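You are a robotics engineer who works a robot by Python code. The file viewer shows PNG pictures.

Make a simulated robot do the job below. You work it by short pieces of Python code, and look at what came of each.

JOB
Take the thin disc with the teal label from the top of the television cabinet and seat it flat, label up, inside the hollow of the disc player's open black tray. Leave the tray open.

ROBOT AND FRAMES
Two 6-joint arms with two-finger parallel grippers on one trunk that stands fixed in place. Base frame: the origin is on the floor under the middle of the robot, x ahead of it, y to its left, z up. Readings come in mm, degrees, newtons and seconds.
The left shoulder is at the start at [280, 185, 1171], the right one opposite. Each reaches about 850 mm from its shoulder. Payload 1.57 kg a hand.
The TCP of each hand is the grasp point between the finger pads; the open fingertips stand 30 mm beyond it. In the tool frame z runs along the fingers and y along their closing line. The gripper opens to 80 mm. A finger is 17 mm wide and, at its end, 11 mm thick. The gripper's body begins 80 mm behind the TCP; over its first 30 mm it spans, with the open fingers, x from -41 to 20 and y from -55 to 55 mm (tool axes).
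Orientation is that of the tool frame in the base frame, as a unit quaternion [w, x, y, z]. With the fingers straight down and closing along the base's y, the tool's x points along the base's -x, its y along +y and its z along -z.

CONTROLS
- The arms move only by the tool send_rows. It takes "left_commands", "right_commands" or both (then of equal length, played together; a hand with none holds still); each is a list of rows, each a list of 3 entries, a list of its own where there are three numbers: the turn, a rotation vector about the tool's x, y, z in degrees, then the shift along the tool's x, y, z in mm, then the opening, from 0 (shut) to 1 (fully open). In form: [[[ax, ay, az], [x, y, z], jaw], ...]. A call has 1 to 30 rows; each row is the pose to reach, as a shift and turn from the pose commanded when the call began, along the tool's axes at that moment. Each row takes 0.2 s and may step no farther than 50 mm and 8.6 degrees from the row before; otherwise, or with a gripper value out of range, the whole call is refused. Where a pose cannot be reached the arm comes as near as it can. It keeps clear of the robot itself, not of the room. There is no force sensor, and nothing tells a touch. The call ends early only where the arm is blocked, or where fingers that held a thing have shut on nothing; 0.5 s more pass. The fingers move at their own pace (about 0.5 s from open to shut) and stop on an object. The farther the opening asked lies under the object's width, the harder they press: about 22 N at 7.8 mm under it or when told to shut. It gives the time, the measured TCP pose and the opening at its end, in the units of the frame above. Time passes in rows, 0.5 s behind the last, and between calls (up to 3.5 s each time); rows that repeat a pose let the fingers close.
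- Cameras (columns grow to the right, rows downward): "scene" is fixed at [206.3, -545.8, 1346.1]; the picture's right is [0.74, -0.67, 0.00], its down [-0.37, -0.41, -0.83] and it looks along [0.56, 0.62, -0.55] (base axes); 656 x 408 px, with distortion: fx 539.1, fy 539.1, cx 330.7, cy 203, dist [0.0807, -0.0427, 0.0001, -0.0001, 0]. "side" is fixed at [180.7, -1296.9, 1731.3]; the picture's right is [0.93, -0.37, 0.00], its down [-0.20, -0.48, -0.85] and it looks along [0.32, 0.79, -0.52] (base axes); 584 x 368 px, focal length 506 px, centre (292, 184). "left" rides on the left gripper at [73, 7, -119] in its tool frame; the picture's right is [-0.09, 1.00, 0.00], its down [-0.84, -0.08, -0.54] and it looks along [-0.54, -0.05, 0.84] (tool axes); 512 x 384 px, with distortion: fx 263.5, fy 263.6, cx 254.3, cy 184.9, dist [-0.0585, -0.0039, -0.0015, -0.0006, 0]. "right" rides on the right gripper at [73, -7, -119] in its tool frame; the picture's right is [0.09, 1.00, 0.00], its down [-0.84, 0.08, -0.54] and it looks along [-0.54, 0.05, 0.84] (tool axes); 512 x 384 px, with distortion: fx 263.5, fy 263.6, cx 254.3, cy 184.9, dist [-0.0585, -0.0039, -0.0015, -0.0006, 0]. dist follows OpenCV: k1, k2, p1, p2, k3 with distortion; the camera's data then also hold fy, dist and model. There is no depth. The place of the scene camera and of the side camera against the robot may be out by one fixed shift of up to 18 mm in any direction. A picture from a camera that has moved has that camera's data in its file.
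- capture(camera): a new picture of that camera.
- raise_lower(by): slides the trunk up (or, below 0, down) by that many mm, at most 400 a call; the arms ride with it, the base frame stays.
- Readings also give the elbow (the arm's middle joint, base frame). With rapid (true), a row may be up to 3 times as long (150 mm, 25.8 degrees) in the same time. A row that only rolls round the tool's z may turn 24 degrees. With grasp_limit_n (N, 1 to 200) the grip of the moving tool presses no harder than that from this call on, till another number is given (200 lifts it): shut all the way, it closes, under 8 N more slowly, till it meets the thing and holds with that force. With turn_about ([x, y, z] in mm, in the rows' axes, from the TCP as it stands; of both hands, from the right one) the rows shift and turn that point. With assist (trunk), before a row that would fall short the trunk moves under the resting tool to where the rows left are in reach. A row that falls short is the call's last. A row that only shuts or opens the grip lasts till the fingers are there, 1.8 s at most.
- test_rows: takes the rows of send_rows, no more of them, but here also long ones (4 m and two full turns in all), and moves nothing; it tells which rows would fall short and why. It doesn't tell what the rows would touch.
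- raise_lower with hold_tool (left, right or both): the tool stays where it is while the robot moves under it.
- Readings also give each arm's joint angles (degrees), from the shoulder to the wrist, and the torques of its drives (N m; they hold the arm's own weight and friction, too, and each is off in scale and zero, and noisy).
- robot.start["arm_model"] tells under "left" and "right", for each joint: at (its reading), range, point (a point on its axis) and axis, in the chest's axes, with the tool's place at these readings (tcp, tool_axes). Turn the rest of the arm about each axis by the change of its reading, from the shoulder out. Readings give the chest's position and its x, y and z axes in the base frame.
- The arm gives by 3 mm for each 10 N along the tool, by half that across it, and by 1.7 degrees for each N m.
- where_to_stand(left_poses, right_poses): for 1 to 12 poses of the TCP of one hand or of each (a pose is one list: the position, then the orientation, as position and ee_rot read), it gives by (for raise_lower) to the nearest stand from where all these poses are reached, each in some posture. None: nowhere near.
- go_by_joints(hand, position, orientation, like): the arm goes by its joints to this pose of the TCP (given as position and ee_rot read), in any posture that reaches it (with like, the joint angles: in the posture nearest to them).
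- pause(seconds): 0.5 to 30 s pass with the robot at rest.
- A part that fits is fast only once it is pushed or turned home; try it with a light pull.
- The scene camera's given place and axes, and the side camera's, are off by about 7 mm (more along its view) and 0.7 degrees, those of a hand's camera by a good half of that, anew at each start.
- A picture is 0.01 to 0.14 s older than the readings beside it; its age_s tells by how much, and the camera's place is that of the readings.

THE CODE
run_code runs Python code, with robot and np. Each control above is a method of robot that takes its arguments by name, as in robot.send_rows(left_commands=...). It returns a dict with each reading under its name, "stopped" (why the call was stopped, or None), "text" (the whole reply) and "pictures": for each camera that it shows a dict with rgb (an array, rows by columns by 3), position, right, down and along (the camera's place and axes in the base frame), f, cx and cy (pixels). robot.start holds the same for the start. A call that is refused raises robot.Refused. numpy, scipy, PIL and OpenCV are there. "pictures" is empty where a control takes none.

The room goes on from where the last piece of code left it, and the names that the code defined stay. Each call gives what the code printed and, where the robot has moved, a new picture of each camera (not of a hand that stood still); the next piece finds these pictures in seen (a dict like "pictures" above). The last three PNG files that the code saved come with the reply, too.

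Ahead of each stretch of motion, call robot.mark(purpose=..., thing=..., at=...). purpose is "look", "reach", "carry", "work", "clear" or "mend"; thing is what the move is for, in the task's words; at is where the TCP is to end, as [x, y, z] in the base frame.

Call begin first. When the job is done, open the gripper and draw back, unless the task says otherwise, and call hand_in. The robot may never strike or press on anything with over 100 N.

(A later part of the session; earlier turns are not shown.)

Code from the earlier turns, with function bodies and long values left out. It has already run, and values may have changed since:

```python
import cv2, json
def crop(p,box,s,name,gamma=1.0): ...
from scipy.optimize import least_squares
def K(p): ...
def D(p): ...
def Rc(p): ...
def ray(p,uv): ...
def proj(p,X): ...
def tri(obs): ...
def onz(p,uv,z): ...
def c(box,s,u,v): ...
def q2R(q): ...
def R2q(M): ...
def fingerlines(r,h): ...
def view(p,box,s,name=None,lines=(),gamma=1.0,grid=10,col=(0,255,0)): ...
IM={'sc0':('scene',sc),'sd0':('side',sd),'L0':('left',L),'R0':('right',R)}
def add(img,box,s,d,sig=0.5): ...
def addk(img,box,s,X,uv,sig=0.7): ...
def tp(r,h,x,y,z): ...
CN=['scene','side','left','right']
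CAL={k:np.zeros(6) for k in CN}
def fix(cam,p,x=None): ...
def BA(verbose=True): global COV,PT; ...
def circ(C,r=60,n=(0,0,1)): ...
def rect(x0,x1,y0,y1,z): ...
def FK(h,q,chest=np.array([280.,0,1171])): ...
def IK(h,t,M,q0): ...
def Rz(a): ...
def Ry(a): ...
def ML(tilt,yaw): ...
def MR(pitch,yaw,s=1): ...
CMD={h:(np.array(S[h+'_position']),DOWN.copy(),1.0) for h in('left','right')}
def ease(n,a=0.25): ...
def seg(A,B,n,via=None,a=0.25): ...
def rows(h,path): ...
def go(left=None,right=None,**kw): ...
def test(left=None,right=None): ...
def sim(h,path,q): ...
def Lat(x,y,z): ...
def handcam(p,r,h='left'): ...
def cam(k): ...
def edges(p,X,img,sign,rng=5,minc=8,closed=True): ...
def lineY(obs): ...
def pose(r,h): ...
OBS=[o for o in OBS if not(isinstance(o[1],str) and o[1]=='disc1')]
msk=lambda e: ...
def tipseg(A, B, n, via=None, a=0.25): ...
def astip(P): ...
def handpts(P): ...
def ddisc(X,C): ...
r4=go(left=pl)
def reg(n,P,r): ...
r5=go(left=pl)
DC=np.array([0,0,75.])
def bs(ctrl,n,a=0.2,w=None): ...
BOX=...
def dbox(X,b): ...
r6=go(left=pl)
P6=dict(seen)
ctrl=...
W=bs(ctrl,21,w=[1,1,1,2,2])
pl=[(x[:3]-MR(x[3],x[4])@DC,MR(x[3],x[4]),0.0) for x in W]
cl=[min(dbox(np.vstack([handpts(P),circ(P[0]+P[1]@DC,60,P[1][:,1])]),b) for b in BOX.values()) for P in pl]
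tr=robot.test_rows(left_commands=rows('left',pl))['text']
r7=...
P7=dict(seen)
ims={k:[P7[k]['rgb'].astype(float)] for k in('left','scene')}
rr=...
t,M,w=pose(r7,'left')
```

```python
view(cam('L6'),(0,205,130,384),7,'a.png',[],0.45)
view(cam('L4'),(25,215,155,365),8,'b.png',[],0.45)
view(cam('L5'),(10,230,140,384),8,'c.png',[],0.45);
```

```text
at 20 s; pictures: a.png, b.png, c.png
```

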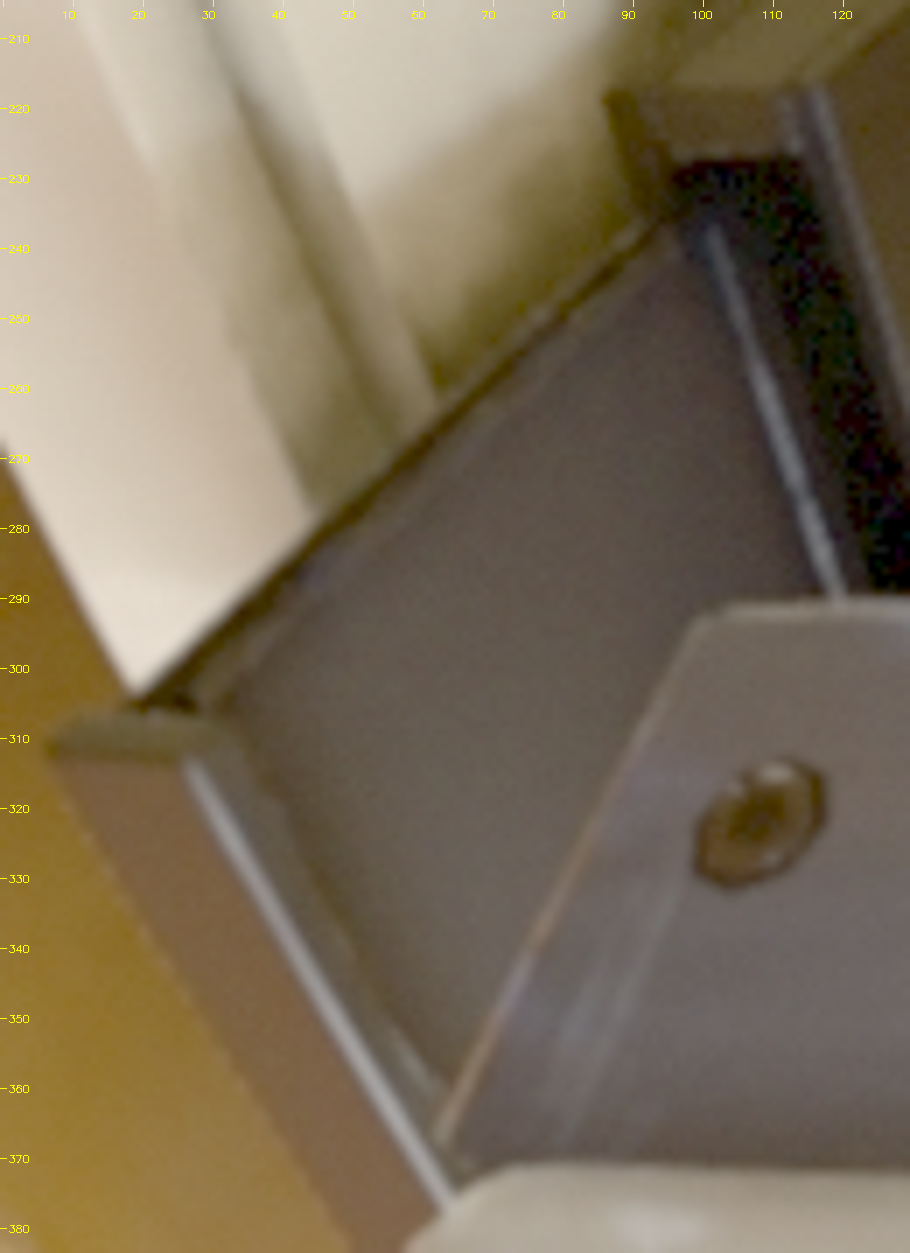

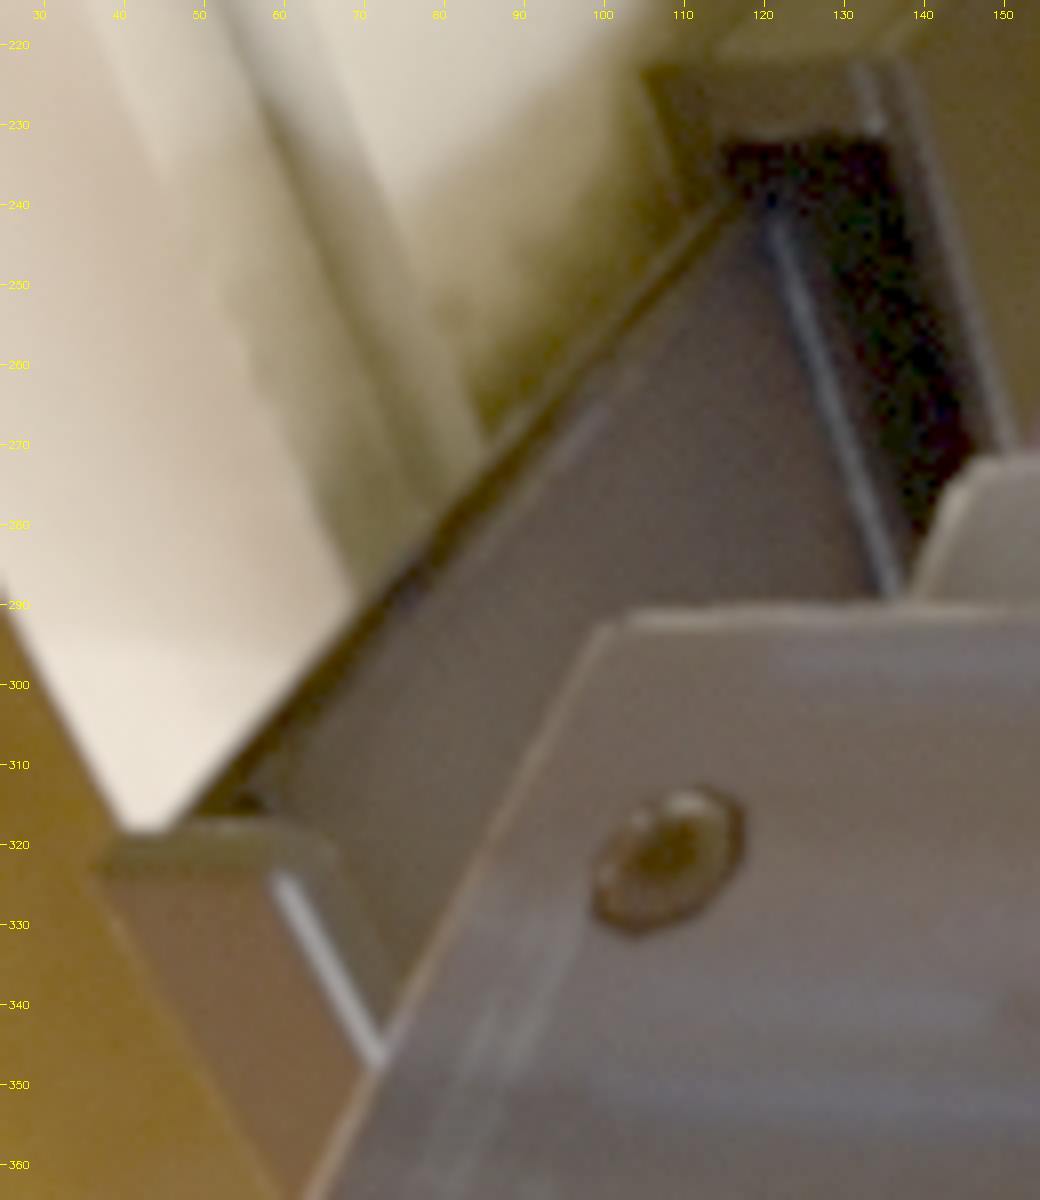

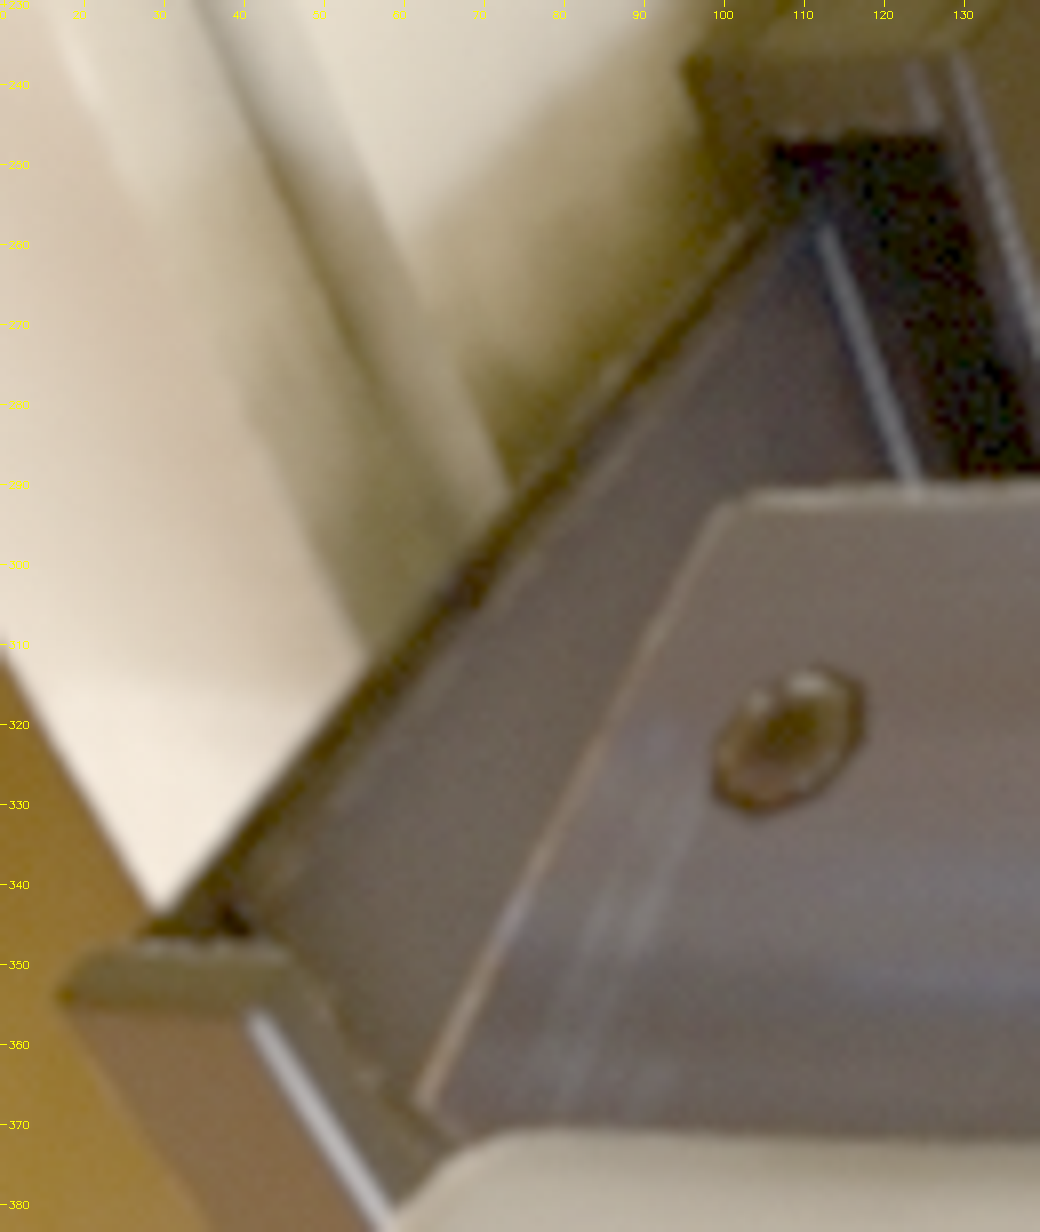

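```python
LOBS=[]
def addl(img,box,s,d,sig=0.6):
    for k,l in d.items():
        for uv in l: LOBS.append((img,k,np.array(c(box,s,*uv)),sig))
addl('L7',(85,5),7,dict(lipFT=[(205,228),(290,490),(400,835)],lipFB=[(60,243),(160,540),(262,835)],lipBT=[(268,205),(287,238)],LoutB=[(292,239),(540,206)],LoutT=[(325,266),(620,220),(1000,162)],LinT=[(370,308),(600,265),(1110,180)]))
addl('L7',(130,120),8,dict(lipFT=[(380,905),(215,420)],lipFB=[(225,840),(0,195)],lipBT=[(380,735),(420,865),(284,400)],RoutT=[(387,730),(750,459)],front=[(315,410),(368,595),(291,338)]))
addl('L6',(0,205),7,dict(lipFT=[(193,772),(447,1205)],lipFB=[(47,750),(335,1245)],LoutB=[(135,690),(310,518)],back=[(712,235),(832,590)]))
addl('L4',(25,215),8,dict(lipFT=[(283,882),(375,1055)],lipFB=[(95,875),(275,1195)],LoutB=[(170,823),(355,603)],back=[(778,235),(890,590)],LinT=[(580,440)]))
addl('L5',(10,230),8,dict(lipFT=[(257,1022),(383,1222)],lipFB=[(58,997),(208,1228)],LoutB=[(165,905),(365,663)],back=[(826,235),(914,488)],LinT=[(600,480)]))
addl('L3',(0,0),5,dict(back=[(258,471),(660,423)],RoutT=[(0,155),(238,463)],LoutB=[(507,0),(550,85)],LinT=[(545,150),(490,30)]))
addl('sc7',(400,260),8,dict(RoutB=[(612,937),(722,842),(966,602)],back=[(850,485),(470,260)],lipFB=[(100,655),(580,990)],lipFT=[(500,843)]))
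addl('sc0',(390,260),7,dict(LoutT=[(151,454),(259,370)]))
addl('R0',(245,140),12,dict(RoutT=[(177,270),(127,710)],LoutT=[(811,335),(788,440)]))
OBS=[o for o in OBS if not(o[0]=='L0' and isinstance(o[1],str) and o[1]=='tFL')]
add('L7',(85,5),7,dict(tFL=(200,212),tFLb=(60,238),slotTL=(1301,68)),0.8);add('L7',(130,120),8,dict(tFR=(383,915),tFRb=(228,845)),0.8)
add('L6',(0,205),7,dict(tFL=(188,762),tFLb=(47,750),slotTL=(801,158),plBL=(602,92)),0.8)
add('L4',(25,215),8,dict(tFL=(279,875),tFLb=(95,875),slotTL=(886,138),plBL=(638,67)),0.8)
add('L5',(10,230),8,dict(tFL=(252,1014),tFLb=(57,998),slotTL=(942,136),plBL=(680,60)),0.8)
add('sc7',(400,260),8,dict(slotTL=(443,146),plBL=(380,250)),0.7)
add('L3',(230,0),5,dict(h1=(1194,143),disc3=(113,771),footc=(658,941),footc2=(797,932),pan1=(368,59),pan2=(461,327)))
add('L4',(0,0),4,dict(pan1=(122,270),pan2=(590,203)),0.8)
add('L0',(180,85),5,dict(pan1=(106,481),pan2=(63,618)));add('sc0',(195,70),5,dict(pan1=(750,897)))
add('sc4',(305,150),9,dict(disc3=(598,261)))
addk('sc4',(305,150),9,tp(r4,'left',-8.5,-18.3,30),(430,535));addk('sc4',(305,150),9,tp(r4,'left',-8.5,18.3,30),(431,362))
add('L7',(0,0),1,dict(knob2=(189,280)),2)
TN=['xl0','xl1','zl0','zl1','xb','xf','zw','zb','yc','wo','wi','yaw'];T0=[735,741,660,681,875,746,669,662,-207,68,64,0]
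def tlines(v):
    T=dict(zip(TN,v));g=lambda *k:[T[i] for i in k];Rm=Rz(T['yaw']);O=np.array([808,T['yc'],0]);o={}
    for k,(x,z) in dict(lipFT=g('xl0','zl1'),lipFB=g('xl0','zl0'),lipBT=g('xl1','zl1'),back=g('xb','zw'),front=g('xf','zw')).items(): o[k]=(O+Rm@[x-808,0,z],Rm[:,1])
    for s,n in((1,'L'),(-1,'R')):
        for k,(y,z) in dict(outB=g('wo','zb'),outT=g('wo','zw'),inT=g('wi','zw')).items(): o[n+k]=(O+Rm@[0,s*y,z],Rm[:,0])
    return o
PERT={}
def BA2():
    global PT,TR
    from collections import Counter
    cnt=Counter(o[1] for o in OBS if isinstance(o[1],str));names=[n for n in cnt if cnt[n]>1]
    ob=[o for o in OBS if not isinstance(o[1],str) or o[1] in names]
    X0=[tri([(IM[o[0]][1],o[2]) for o in ob if isinstance(o[1],str) and o[1]==n])[0] for n in names]
    used=sorted({o[0] for o in ob+LOBS});H=[k for k in used if k[0]=='L'];nh=6*len(H)
    sg=np.array([[10,10,12,.6,.6,.6]]*2+[[2.5,2.5,3.5,.35,.35,.35]]*2+[[.6,.6,.6,.1,.1,.1]]*len(H)).ravel();a=24+nh;b=a+len(TN)
    nrm=lambda i,uv:np.r_[cv2.undistortPoints(np.array([[uv]],float),K(IM[i][1]),D(IM[i][1]))[0,0],1]
    N=[nrm(o[0],o[2]) for o in ob];NL=[nrm(o[0],o[2]) for o in LOBS]
    def res(x):
        cs={};c0={}
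        for k in used:
            v=IM[k];p=fix(v[0],v[1],x[6*CN.index(v[0]):][:6]);c0[k]=(p['position'],Rc(p),p['f'])
            if k in H:p=fix(None,p,x[24+6*H.index(k):][:6])
            cs[k]=(p['position'],Rc(p),p['f'])
        r=[x[:a]/sg]
        for (i,n,uv,s),m in zip(ob,N):
            st=isinstance(n,str);X=x[b+3*names.index(n):][:3] if st else n;o,M,f=(cs if st else c0)[i];d=(X-o)@M
            r.append((d[:2]/d[2]-m[:2])*f/s)
        Ls=tlines(x[a:b])
        for (i,n,uv,s),m in zip(LOBS,NL):
            o,M,f=cs[i];nn=np.cross(Ls[n][0]-o,Ls[n][1])@M;r.append([nn@m/np.hypot(*nn[:2])*f/s])
        return np.concatenate(r)
    s=least_squares(res,np.concatenate([np.concatenate([CAL[k] for k in CN]),np.zeros(nh),T0,np.ravel(X0)]),loss='soft_l1',f_scale=2,max_nfev=25)
    for i,k in enumerate(CN): CAL[k]=s.x[6*i:6*i+6];print(k,CAL[k])
    for i,k in enumerate(H): PERT[k]=s.x[24+6*i:][:6];print(k,PERT[k])
    sd_=np.sqrt(np.diag(np.linalg.inv(s.jac.T@s.jac)))
    TR=dict(zip(TN,s.x[a:b]));print({k:(round(float(v),1),round(float(e),1)) for (k,v),e in zip(TR.items(),sd_[a:b])})
    PT={n:s.x[b+3*i:][:3] for i,n in enumerate(names)}
    r=s.fun[a:a+2*len(ob)].reshape(-1,2);rl=s.fun[a+2*len(ob):];print('rms',r.std(),rl.std())
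    for o,e in list(zip(ob,r))+list(zip(LOBS,rl)):
        if np.abs(e).max()>2: print('big',o[0],o[1],np.round(e,1))
def cam(k):
    p=fix(*IM[k]);return fix(None,p,PERT[k]) if k in PERT else p
BA2()
for k in('disc','disc2','disc3','tFL','tFR','tFLb','tFRb','slotTL','plBL'):print(k,PT[k])
def TL(): return [o+np.linspace(-70,70,15)[:,None]*d for o,d in tlines([TR[k] for k in TN]).values()]
view(cam('L7'),(85,5,295,245),5,'a.png',TL(),0.42)
view(cam('sc7'),(400,260,550,400),8,'b.png',TL(),0.5)
view(cam('L7'),(160,150,240,220),14,'c.png',[],0.5);
```

```text
scene [-0.77 -3.48 -1.07  0.79  0.05  1.08]
side [ -3.17 -10.64   6.1   -0.31   0.16   0.46]
left [-0.69 -1.22 -1.42 -0.36  0.13 -0.5 ]
right [ 2.69 -1.97  2.82 -0.31 -0.03  0.21]
L0 [ 0.35  0.45 -1.04 -0.09  0.11  0.06]
L1 [-0.03  0.11  0.33 -0.02 -0.02  0.  ]
L2 [ 0.04 -0.05 -0.01  0.    0.    0.  ]
L3 [-0.07  0.01 -0.56 -0.04 -0.02 -0.19]
L4 [-0.57 -0.3   0.16  0.04 -0.03  0.04]
L5 [-0.67 -0.02 -0.22 -0.01 -0.15  0.02]
L6 [ 0.02 -0.08  0.19  0.09  0.02 -0.05]
L7 [-0.15 -0.13  0.47 -0.    0.01  0.01]
{'xl0': (735.1, 1.4), 'xl1': (741.5, 1.4), 'zl0': (657.0, 2.2), 'zl1': (682.0, 1.9), 'xb': (882.1, 1.1), 'xf': (755.3, 0.8), 'zw': (665.3, 0.9), 'zb': (659.1, 0.9), 'yc': (-206.8, 0.6), 'wo': (68.1, 0.3), 'wi': (63.5, 0.3), 'yaw': (-0.2, 0.2)}
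rms 0.7061919798845465 1.2221122801481814
big sc0 hj2 [-2.7  0.3]
big sd0 bk4t [ 3.  -0.6]
big sc0 tFL [-2.7  1.1]
big L0 tFR [-2.2 -0.2]
big sc1 footc2 [-1.  -2.4]
big L7 LoutB -4.9
big L7 LoutB -3.6
big L7 LoutT 2.9
big L7 LoutT 2.5
big L6 lipFB -3.9
disc [882.02  28.94 868.42]
disc2 [940.14  17.94 867.39]
disc3 [813.04  17.94 868.09]
tFL [ 733.43 -134.    684.76]
tFR [ 734.   -278.68  684.14]
tFLb [ 733.27 -134.15  661.02]
tFRb [ 732.86 -278.73  661.72]
slotTL [ 886.49 -131.73  688.19]
plBL [ 889.2  -116.61  645.51]
at 20 s; pictures: a.png, b.png, c.png
```

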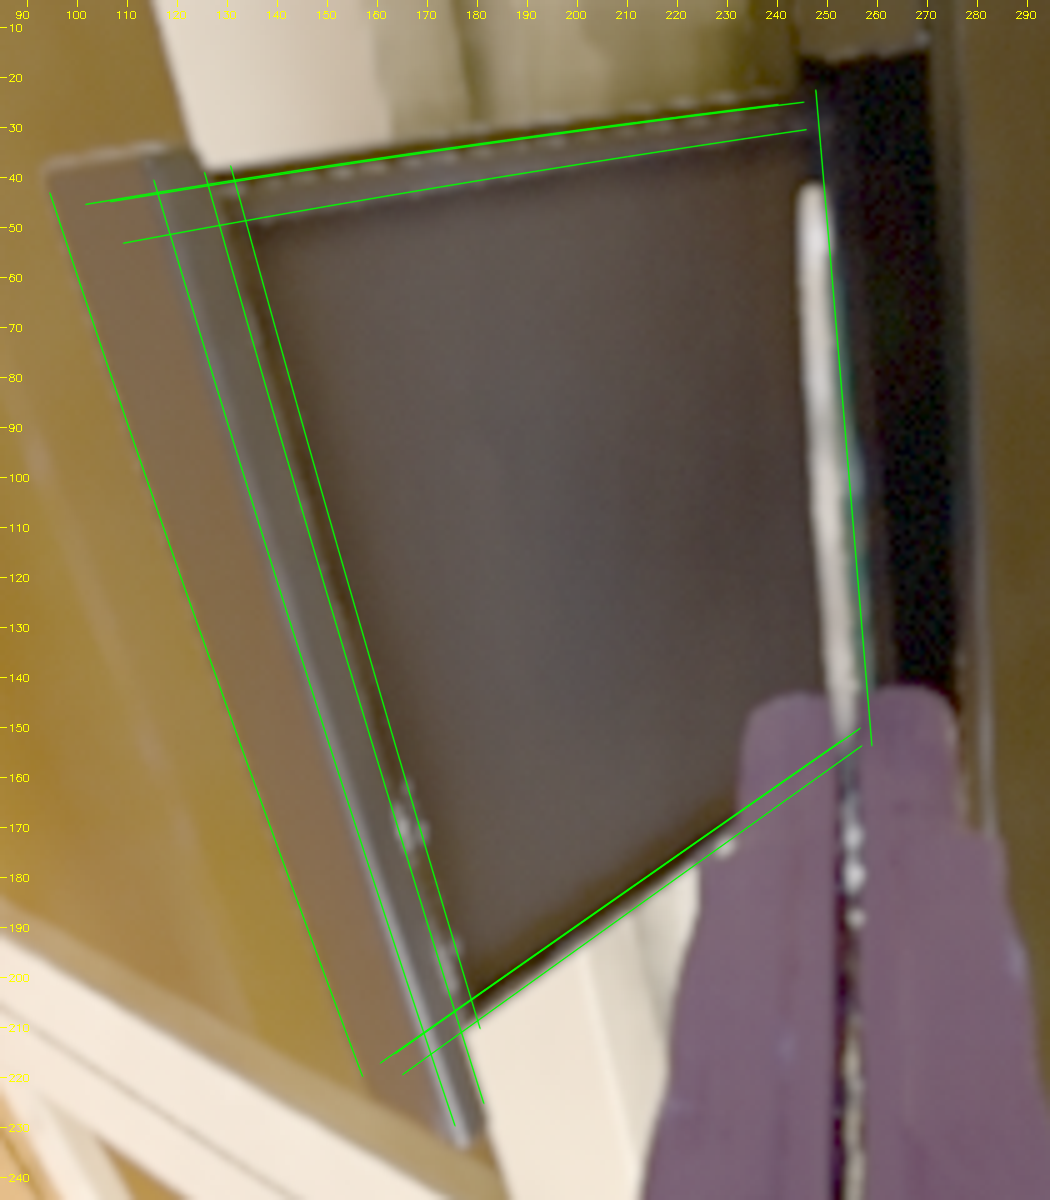

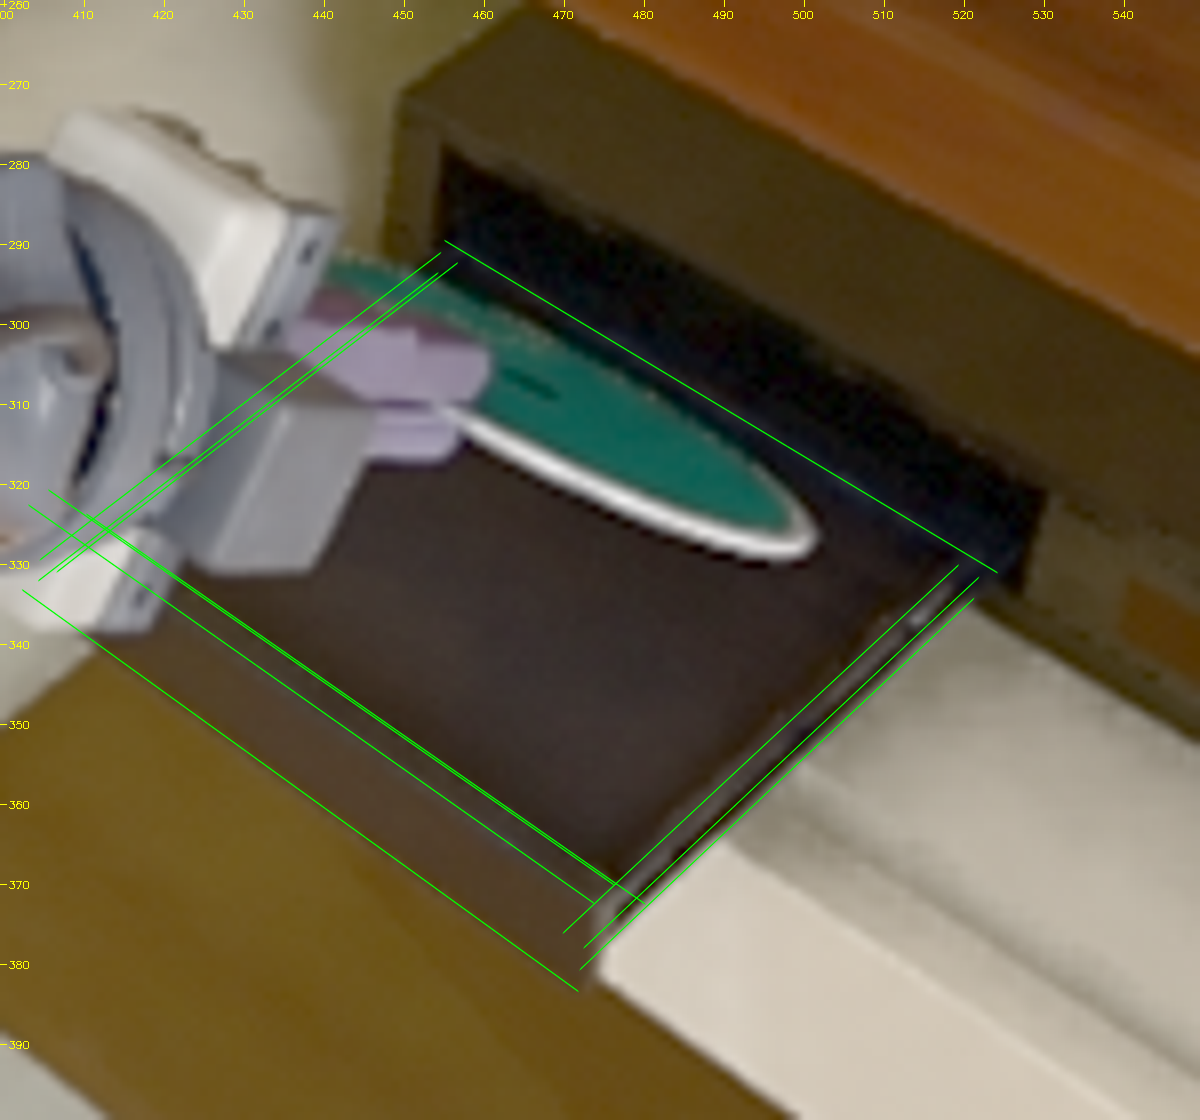

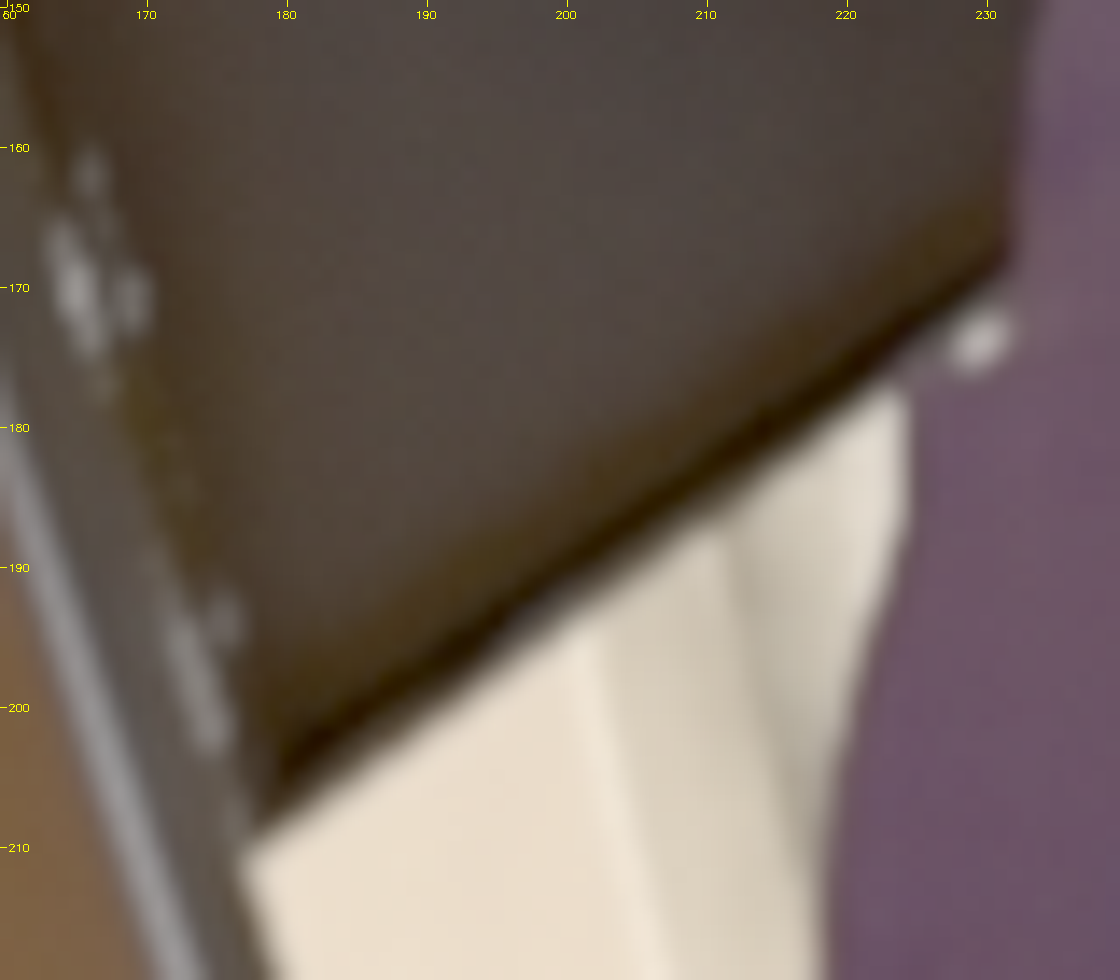

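```python
TN=TN+['wp'];T0=[TR[k] for k in TN[:-1]]+[70]
_tl=tlines
def tlines(v):
    T=dict(zip(TN,v));o=_tl(v);Rm=Rz(T['yaw']);O=np.array([808,T['yc'],0])
    for s,n in((1,'L'),(-1,'R')): o[n+'outB']=(O+Rm@[0,s*T['wp'],T['zb']],Rm[:,0])
    o['RinM']=(O+Rm@[0,-T['wi']+.3,T['zw']-1.7],Rm[:,0]);return o
addl('L7',(160,150),14,dict(RinM=[(430,745),(700,485),(985,270)]))
addl('sc7',(400,260),8,dict(RinT=[(916,616)]),1.0)
LOBS=[o for o in LOBS if not(o[0]=='L6' and o[1]=='lipFB' and o[2][1]>370)]
BA2()
for k in('disc','disc2','disc3','tFL','tFR','tFLb','tFRb','slotTL','plBL'):print(k,PT[k])
# disc in the hand
for n,r in((5,r5),(6,r6),(7,r7)):
    t,M,w=pose(r,'left');p=cam(f'L{n}');g=p['rgb'][...,1].astype(float)
    prof=g[34:50,245:250].mean(1);print(n,'tangent profile',prof.round(0),'model v',proj(p,circ(t+M@DC,60,M[:,1]))[:,1].min())
t,M,w=pose(r5,'left');print('disc3 in hand',M.T@(PT['disc3']-t))
for n,r in((5,r5),(6,r6),(7,r7)):
    t,M,w=pose(r,'left');p=cam(f'sc{n}');im=p['rgb'].astype(float);teal=im[...,1]-im[...,0]
    e=edges(p,circ(t+M@[0,1,75],56,M[:,1]),teal,-1,3,10)
    def f(x):
        uv=proj(p,circ(t+M@[x[0],1.2,x[1]],56.3,M[:,1]));return [cv2.pointPolygonTest(uv.astype(np.float32),tuple(map(float,q)),True) for q in e]
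    s=least_squares(f,[0.1,75],loss='cauchy',f_scale=.4,diff_step=None,x_scale=1,jac=lambda x:np.array([(np.array(f(x+d))-f(x-d))/.4 for d in .2*np.eye(2)]).T);print(n,len(e),s.x,np.median(np.abs(s.fun)))
t,M,w=pose(r7,'left')
view(cam('L7'),(85,5,295,245),5,'a.png',TL()+[circ(t+M@DC,60,M[:,1])],0.42)
view(cam('R7'),(235,125,335,225),10,'b.png',TL()+[circ(t+M@DC,60,M[:,1])],0.5);
```

```text
scene [ 0.21 -2.71  0.14  0.88 -0.04  1.1 ]
side [ 0.92 -8.15 12.25 -0.21 -0.04  0.36]
left [-0.57 -1.06 -1.62 -0.32  0.12 -0.53]
right [ 2.33 -1.96  3.07 -0.29  0.08  0.21]
L0 [-0.18  0.59 -0.2  -0.09 -0.    0.09]
L1 [ 0.11 -0.09  0.16  0.   -0.01  0.  ]
L2 [ 0.01 -0.06 -0.01  0.    0.    0.  ]
L3 [-0.13  0.06 -1.13 -0.   -0.01 -0.17]
L4 [-0.1  -0.2   0.18  0.02  0.02  0.03]
L5 [-0.41  0.24 -0.21 -0.03 -0.1  -0.02]
L6 [ 0.25 -0.02  0.21  0.03  0.04 -0.04]
L7 [-0.15 -0.49  0.22  0.03  0.02  0.02]
{'xl0': (734.0, 1.3), 'xl1': (740.3, 1.4), 'zl0': (659.5, 2.1), 'zl1': (684.1, 1.9), 'xb': (879.8, 1.0), 'xf': (753.8, 0.8), 'zw': (667.8, 0.8), 'zb': (663.0, 0.9), 'yc': (-206.0, 0.6), 'wo': (67.3, 0.3), 'wi': (63.7, 0.3), 'yaw': (-0.1, 0.2), 'wp': (69.5, 0.4)}
rms 0.617142149920023 1.257778899916404
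big sc0 hj2 [-2.8  0.2]
big sc0 tFL [-3.  1.]
big L7 lipFB -2.2
big L7 RoutT -2.2
big R0 RoutT 2.0
big L7 RinM 8.0
disc [879.76  28.49 870.11]
disc2 [938.71  18.04 868.69]
disc3 [811.92  18.05 868.98]
tFL [ 732.41 -133.4   686.55]
tFR [ 733.6  -277.8   685.09]
tFLb [ 732.25 -133.6   662.97]
tFRb [ 732.39 -277.47  662.79]
slotTL [ 884.57 -131.06  689.89]
plBL [ 887.28 -116.11  647.61]
5 tangent profile [ 66.  68.  68.  67.  65.  65.  65.  66.  70.  77.  86.  95. 101. 103.
 101.  98.] model v 43.04367408399108
6 tangent profile [ 16.  15.  16.  16.  16.  16.  16.  22.  45.  77.  99. 111. 116. 117.
 114. 107.] model v 43.45275356824695
7 tangent profile [  2.   2.   3.   3.   3.   3.   2.   8.  36.  70.  90.  98. 105. 113.
 120. 126.] model v 44.0572392504088
disc3 in hand [ 1.41 -0.08 76.2 ]
5 59 [ 1.12 74.11] 0.2915710879948439
6 57 [ 1.16 76.6 ] 0.29864714689918415
7 39 [ 2.16 74.25] 0.22886919135206846
at 20 s; pictures: a.png, b.png
```

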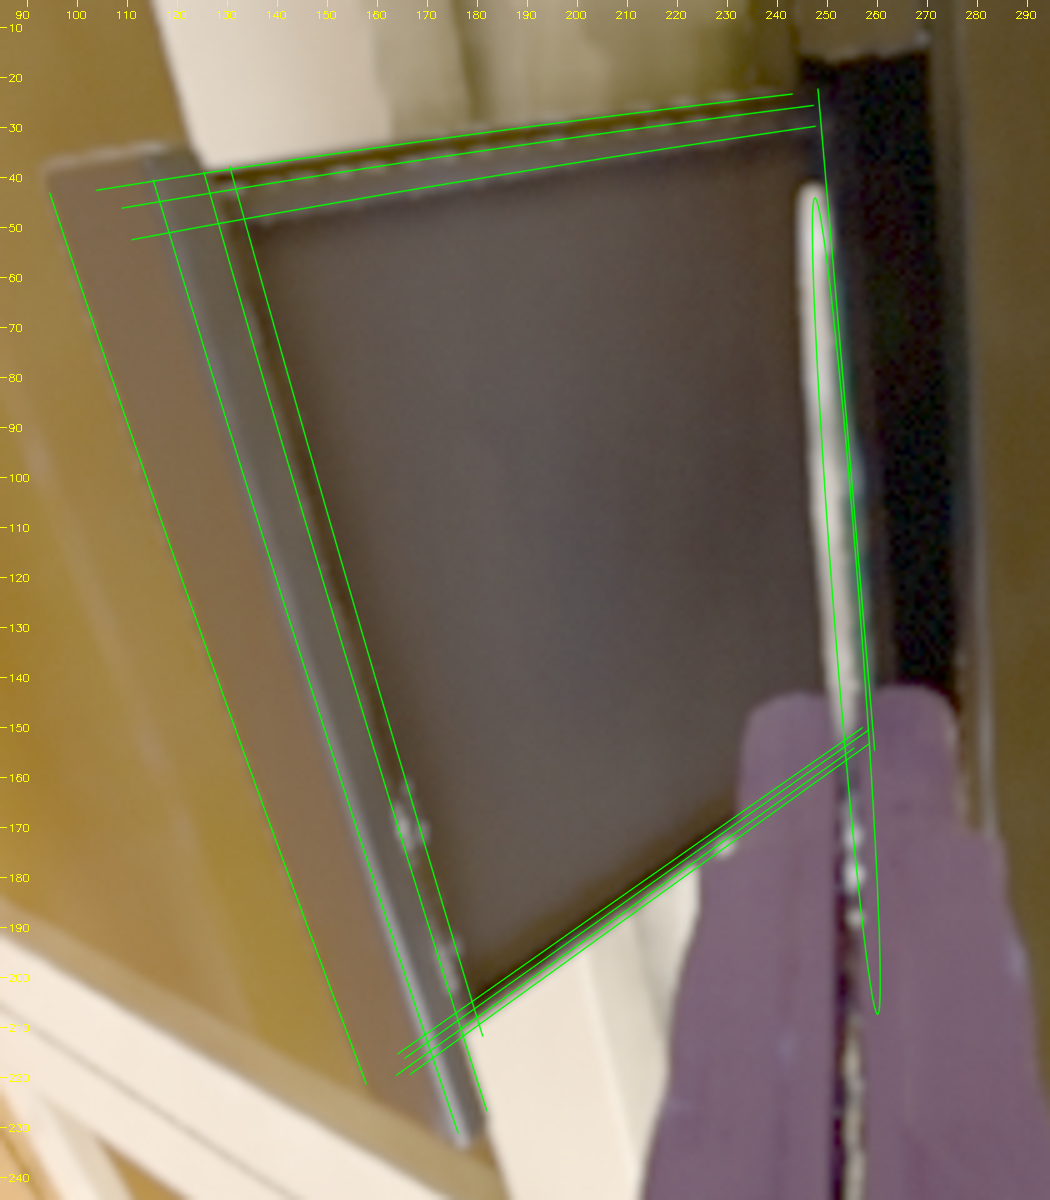

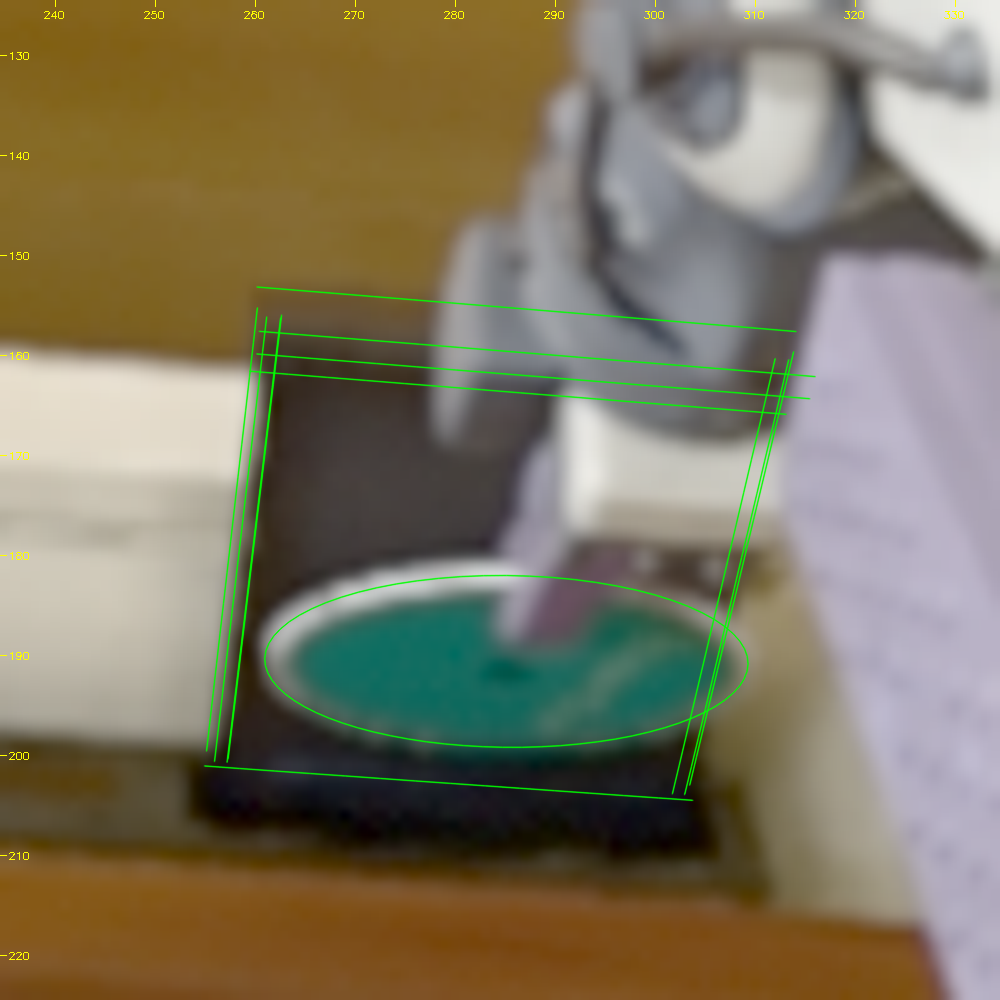

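```python
Mp=MR(35,0);FAR=np.array([1.2,-1.2,135.5])
F=np.array([876.3,-206,665.7])
B=(F-Mp@FAR,Mp,0.0)
pl=seg(CMD['left'],B,7,via=B[0]+[-3,0,16],a=0.35)
robot.mark(purpose='carry',thing='disc with the teal label',at=B[0].round(1).tolist())
r8=go(left=pl)
def grab(n,r,N=5):
    ims={k:[] for k in('left','scene','right')};P={}
    for i in range(N):
        for k in ims:
            P[k]=robot.capture(camera=k)['pictures'][k];ims[k].append(P[k]['rgb'].astype(float))
    IM[f'L{n}']=('left',dict(handcam(P['left'],r),rgb=np.mean(ims['left'],0)))
    IM[f'sc{n}']=('scene',dict(P['scene'],rgb=np.mean(ims['scene'],0)));IM[f'R{n}']=('right',dict(IM['R0'][1],rgb=np.mean(ims['right'],0)))
grab(8,r8)
t,M,w=pose(r8,'left');dl=[circ(t+M@[1.2,1.2,75.5],60,M[:,1])]
view(cam('L8'),(100,0,300,200),6,'a.png',TL()+dl,0.45)
view(cam('sc8'),(410,270,540,390),9,'b.png',[],0.5)
view(cam('R8'),(245,145,325,220),12,'c.png',[],0.5);
```

```text
t 21.8 stopped None chest [280.1, -0.4, 1170.7]
left [ 766.5  -208.01  744.4 ] err [ 0.5 -0.8 -0. ] [0.22 0.   0.06] w 1.1 tq [0.37, -17.24, 0.07, -4.07, -0.3, 0.73, -0.06]
at 22 s; pictures: scene, left, side, a.png, b.png, c.png
```

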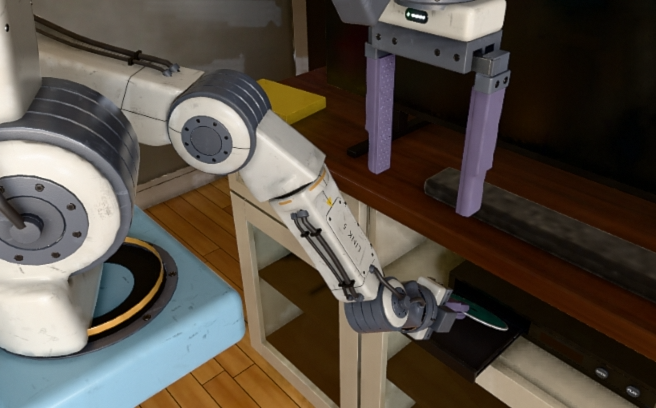

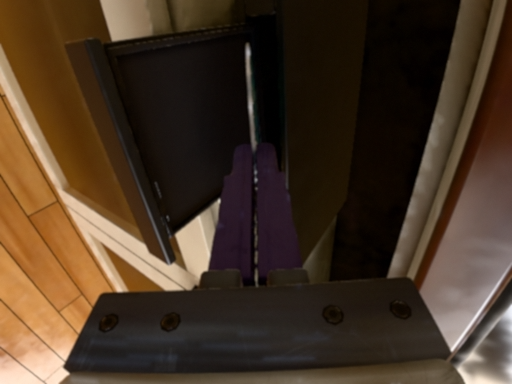

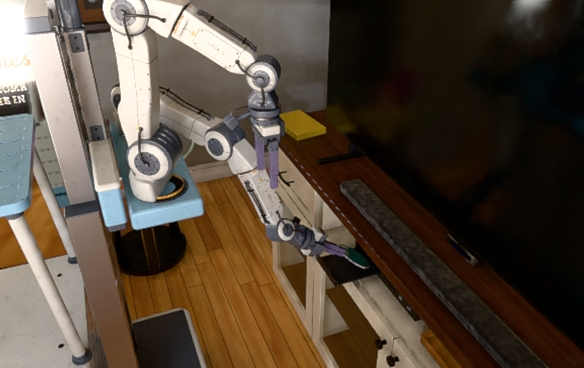

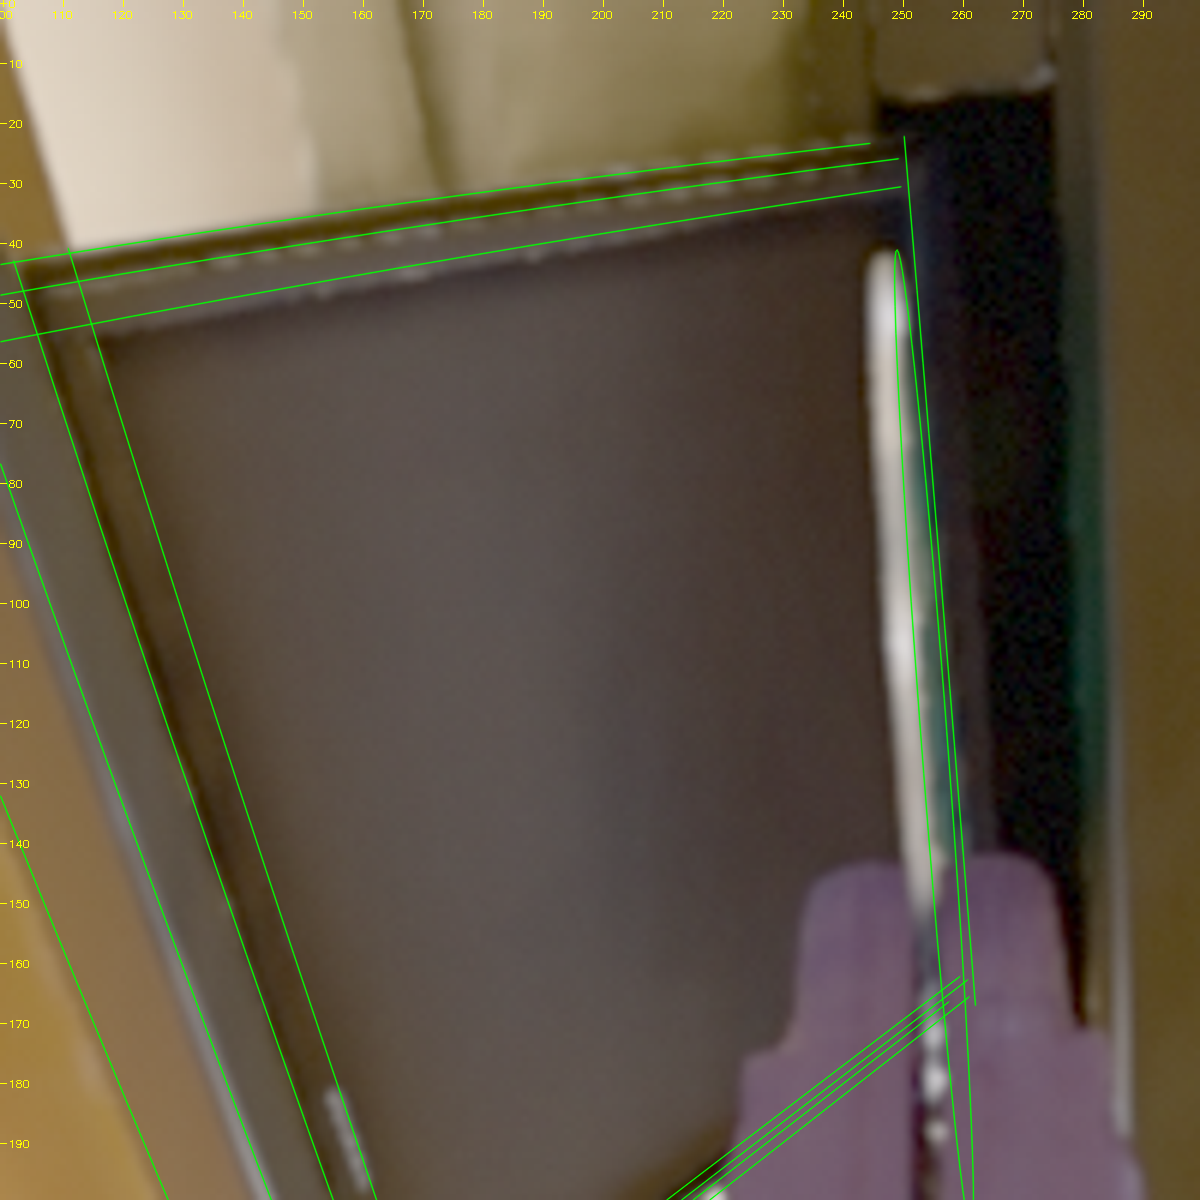

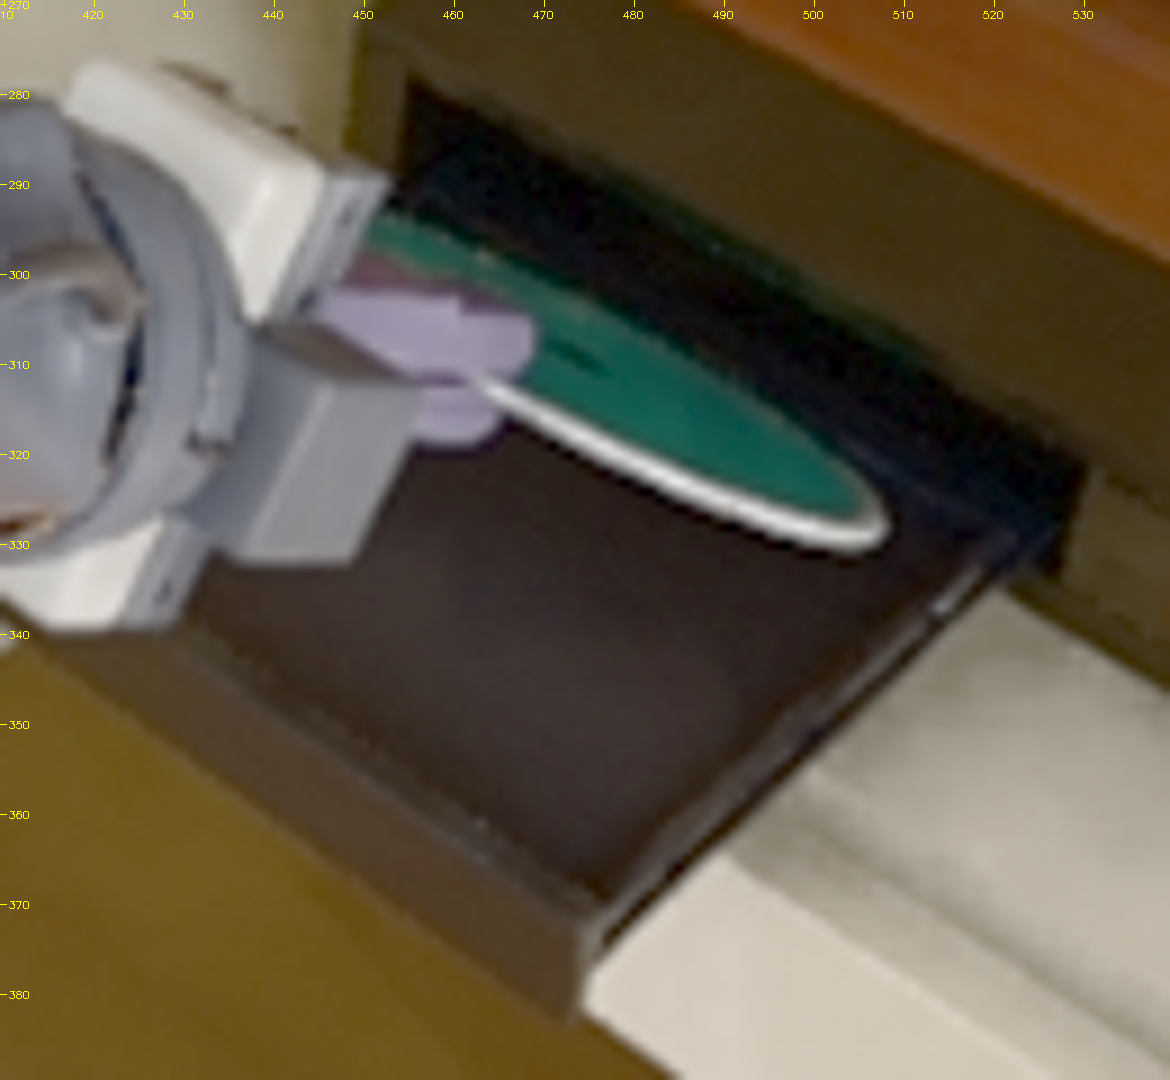

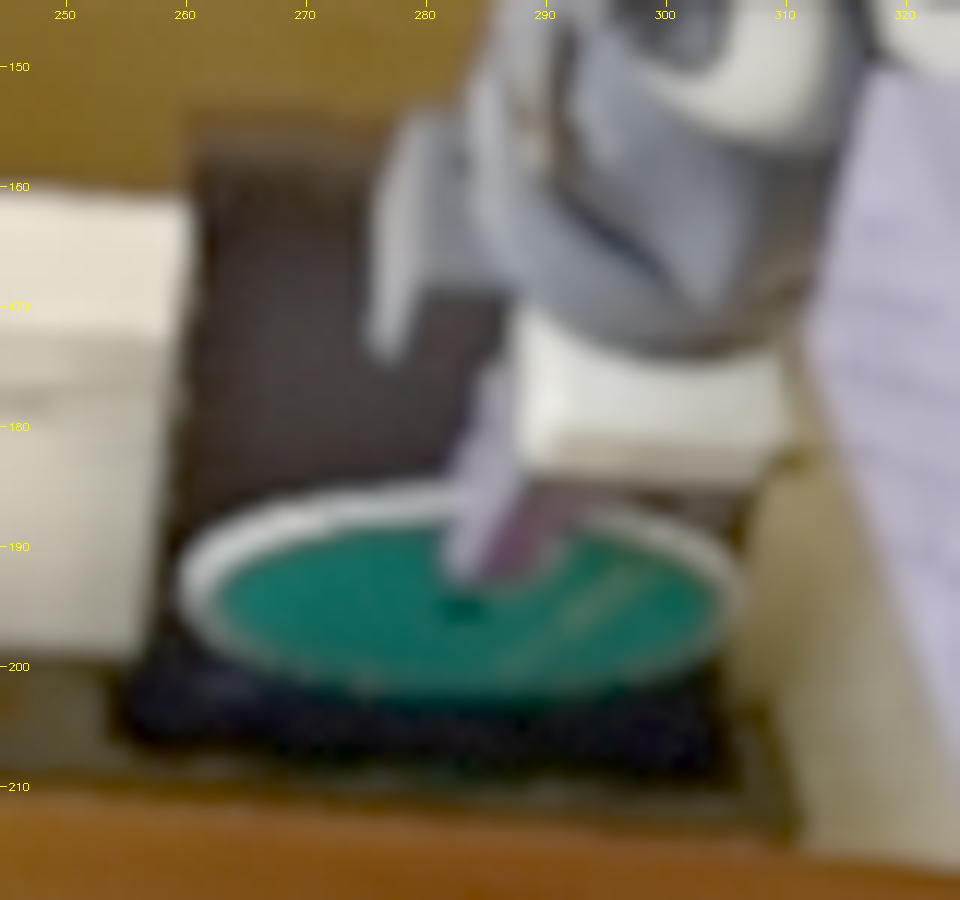

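```python
J=0.28;CP=np.array([1.2,-11.4,15.5])
t0=CMD['left'][0];c0=t0+Mp@CP;Ff=np.array([876.6,-206,664.])
a0=np.degrees(np.arctan2(c0[2]-Ff[2],Ff[0]-c0[0]));l0=np.linalg.norm(c0-Ff);print(a0,l0)
pl=[(t0,Mp,J)]
for s in ease(11,0.3):
    al=np.radians(a0+(11.5-a0)*s);l=l0+(120-l0)*s;M=MR(35+15*s,0)
    pl.append((Ff+l*np.array([-np.cos(al),0,np.sin(al)])-M@CP,M,J))
BOX['tray']=([733,-279,659],[741,-133,685]);BOX['floor']=([741,-276,659],[885,-136,667.5])
for P in pl[-3:]: print(P[0],{k:round(dbox(handpts(P),b),1) for k,b in BOX.items()})
tr=robot.test_rows(left_commands=rows('left',pl))['text'];print(tr)
if tr.startswith('every row') and min(dbox(handpts(P),BOX[k]) for P in pl for k in BOX)>2:
    robot.mark(purpose='carry',thing='disc with the teal label',at=pl[-1][0].round(1).tolist())
    r9=go(left=pl);grab(9,r9)
    dl=[circ(Ff+60*np.array([-np.cos(al),0,np.sin(al)])+[.5,0,2.4],60,[np.sin(al),0,np.cos(al)])]
    view(cam('L9'),(170,0,400,250),5,'a.png',TL()+dl,0.45)
    view(cam('sc9'),(400,270,540,390),8,'b.png',dl,0.5)
    view(cam('R9'),(245,145,325,220),12,'c.png',[],0.5)
```

```text
30.76351398528241 121.55295236280595
[ 757.94 -207.2   710.22] {'top': np.float64(41.5), 'bar': np.float64(108.9), 'front': np.float64(158.0), 'low': np.float64(46.8), 'tray': np.float64(7.5), 'player': np.float64(85.6), 'floor': np.float64(5.5)}
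[ 757.81 -207.2   707.9 ] {'top': np.float64(41.7), 'bar': np.float64(109.0), 'front': np.float64(157.2), 'low': np.float64(45.3), 'tray': np.float64(5.7), 'player': np.float64(85.9), 'floor': np.float64(3.2)}
[ 757.78 -207.2   707.13] {'top': np.float64(41.8), 'bar': np.float64(109.0), 'front': np.float64(156.9), 'low': np.float64(44.9), 'tray': np.float64(5.0), 'player': np.float64(85.9), 'floor': np.float64(2.4)}
every row is in reach
t 24.7 stopped None chest [280.1, -0.4, 1170.7]
left [ 757.18 -207.64  708.25] err [-0.6 -0.4  1.1] [-0.04 -0.23  0.16] w 21.9 tq [0.3, -17.58, 0.04, -4.29, -0.2, 0.32, -0.05]
at 25 s; pictures: scene, left, side, a.png, b.png, c.png
```

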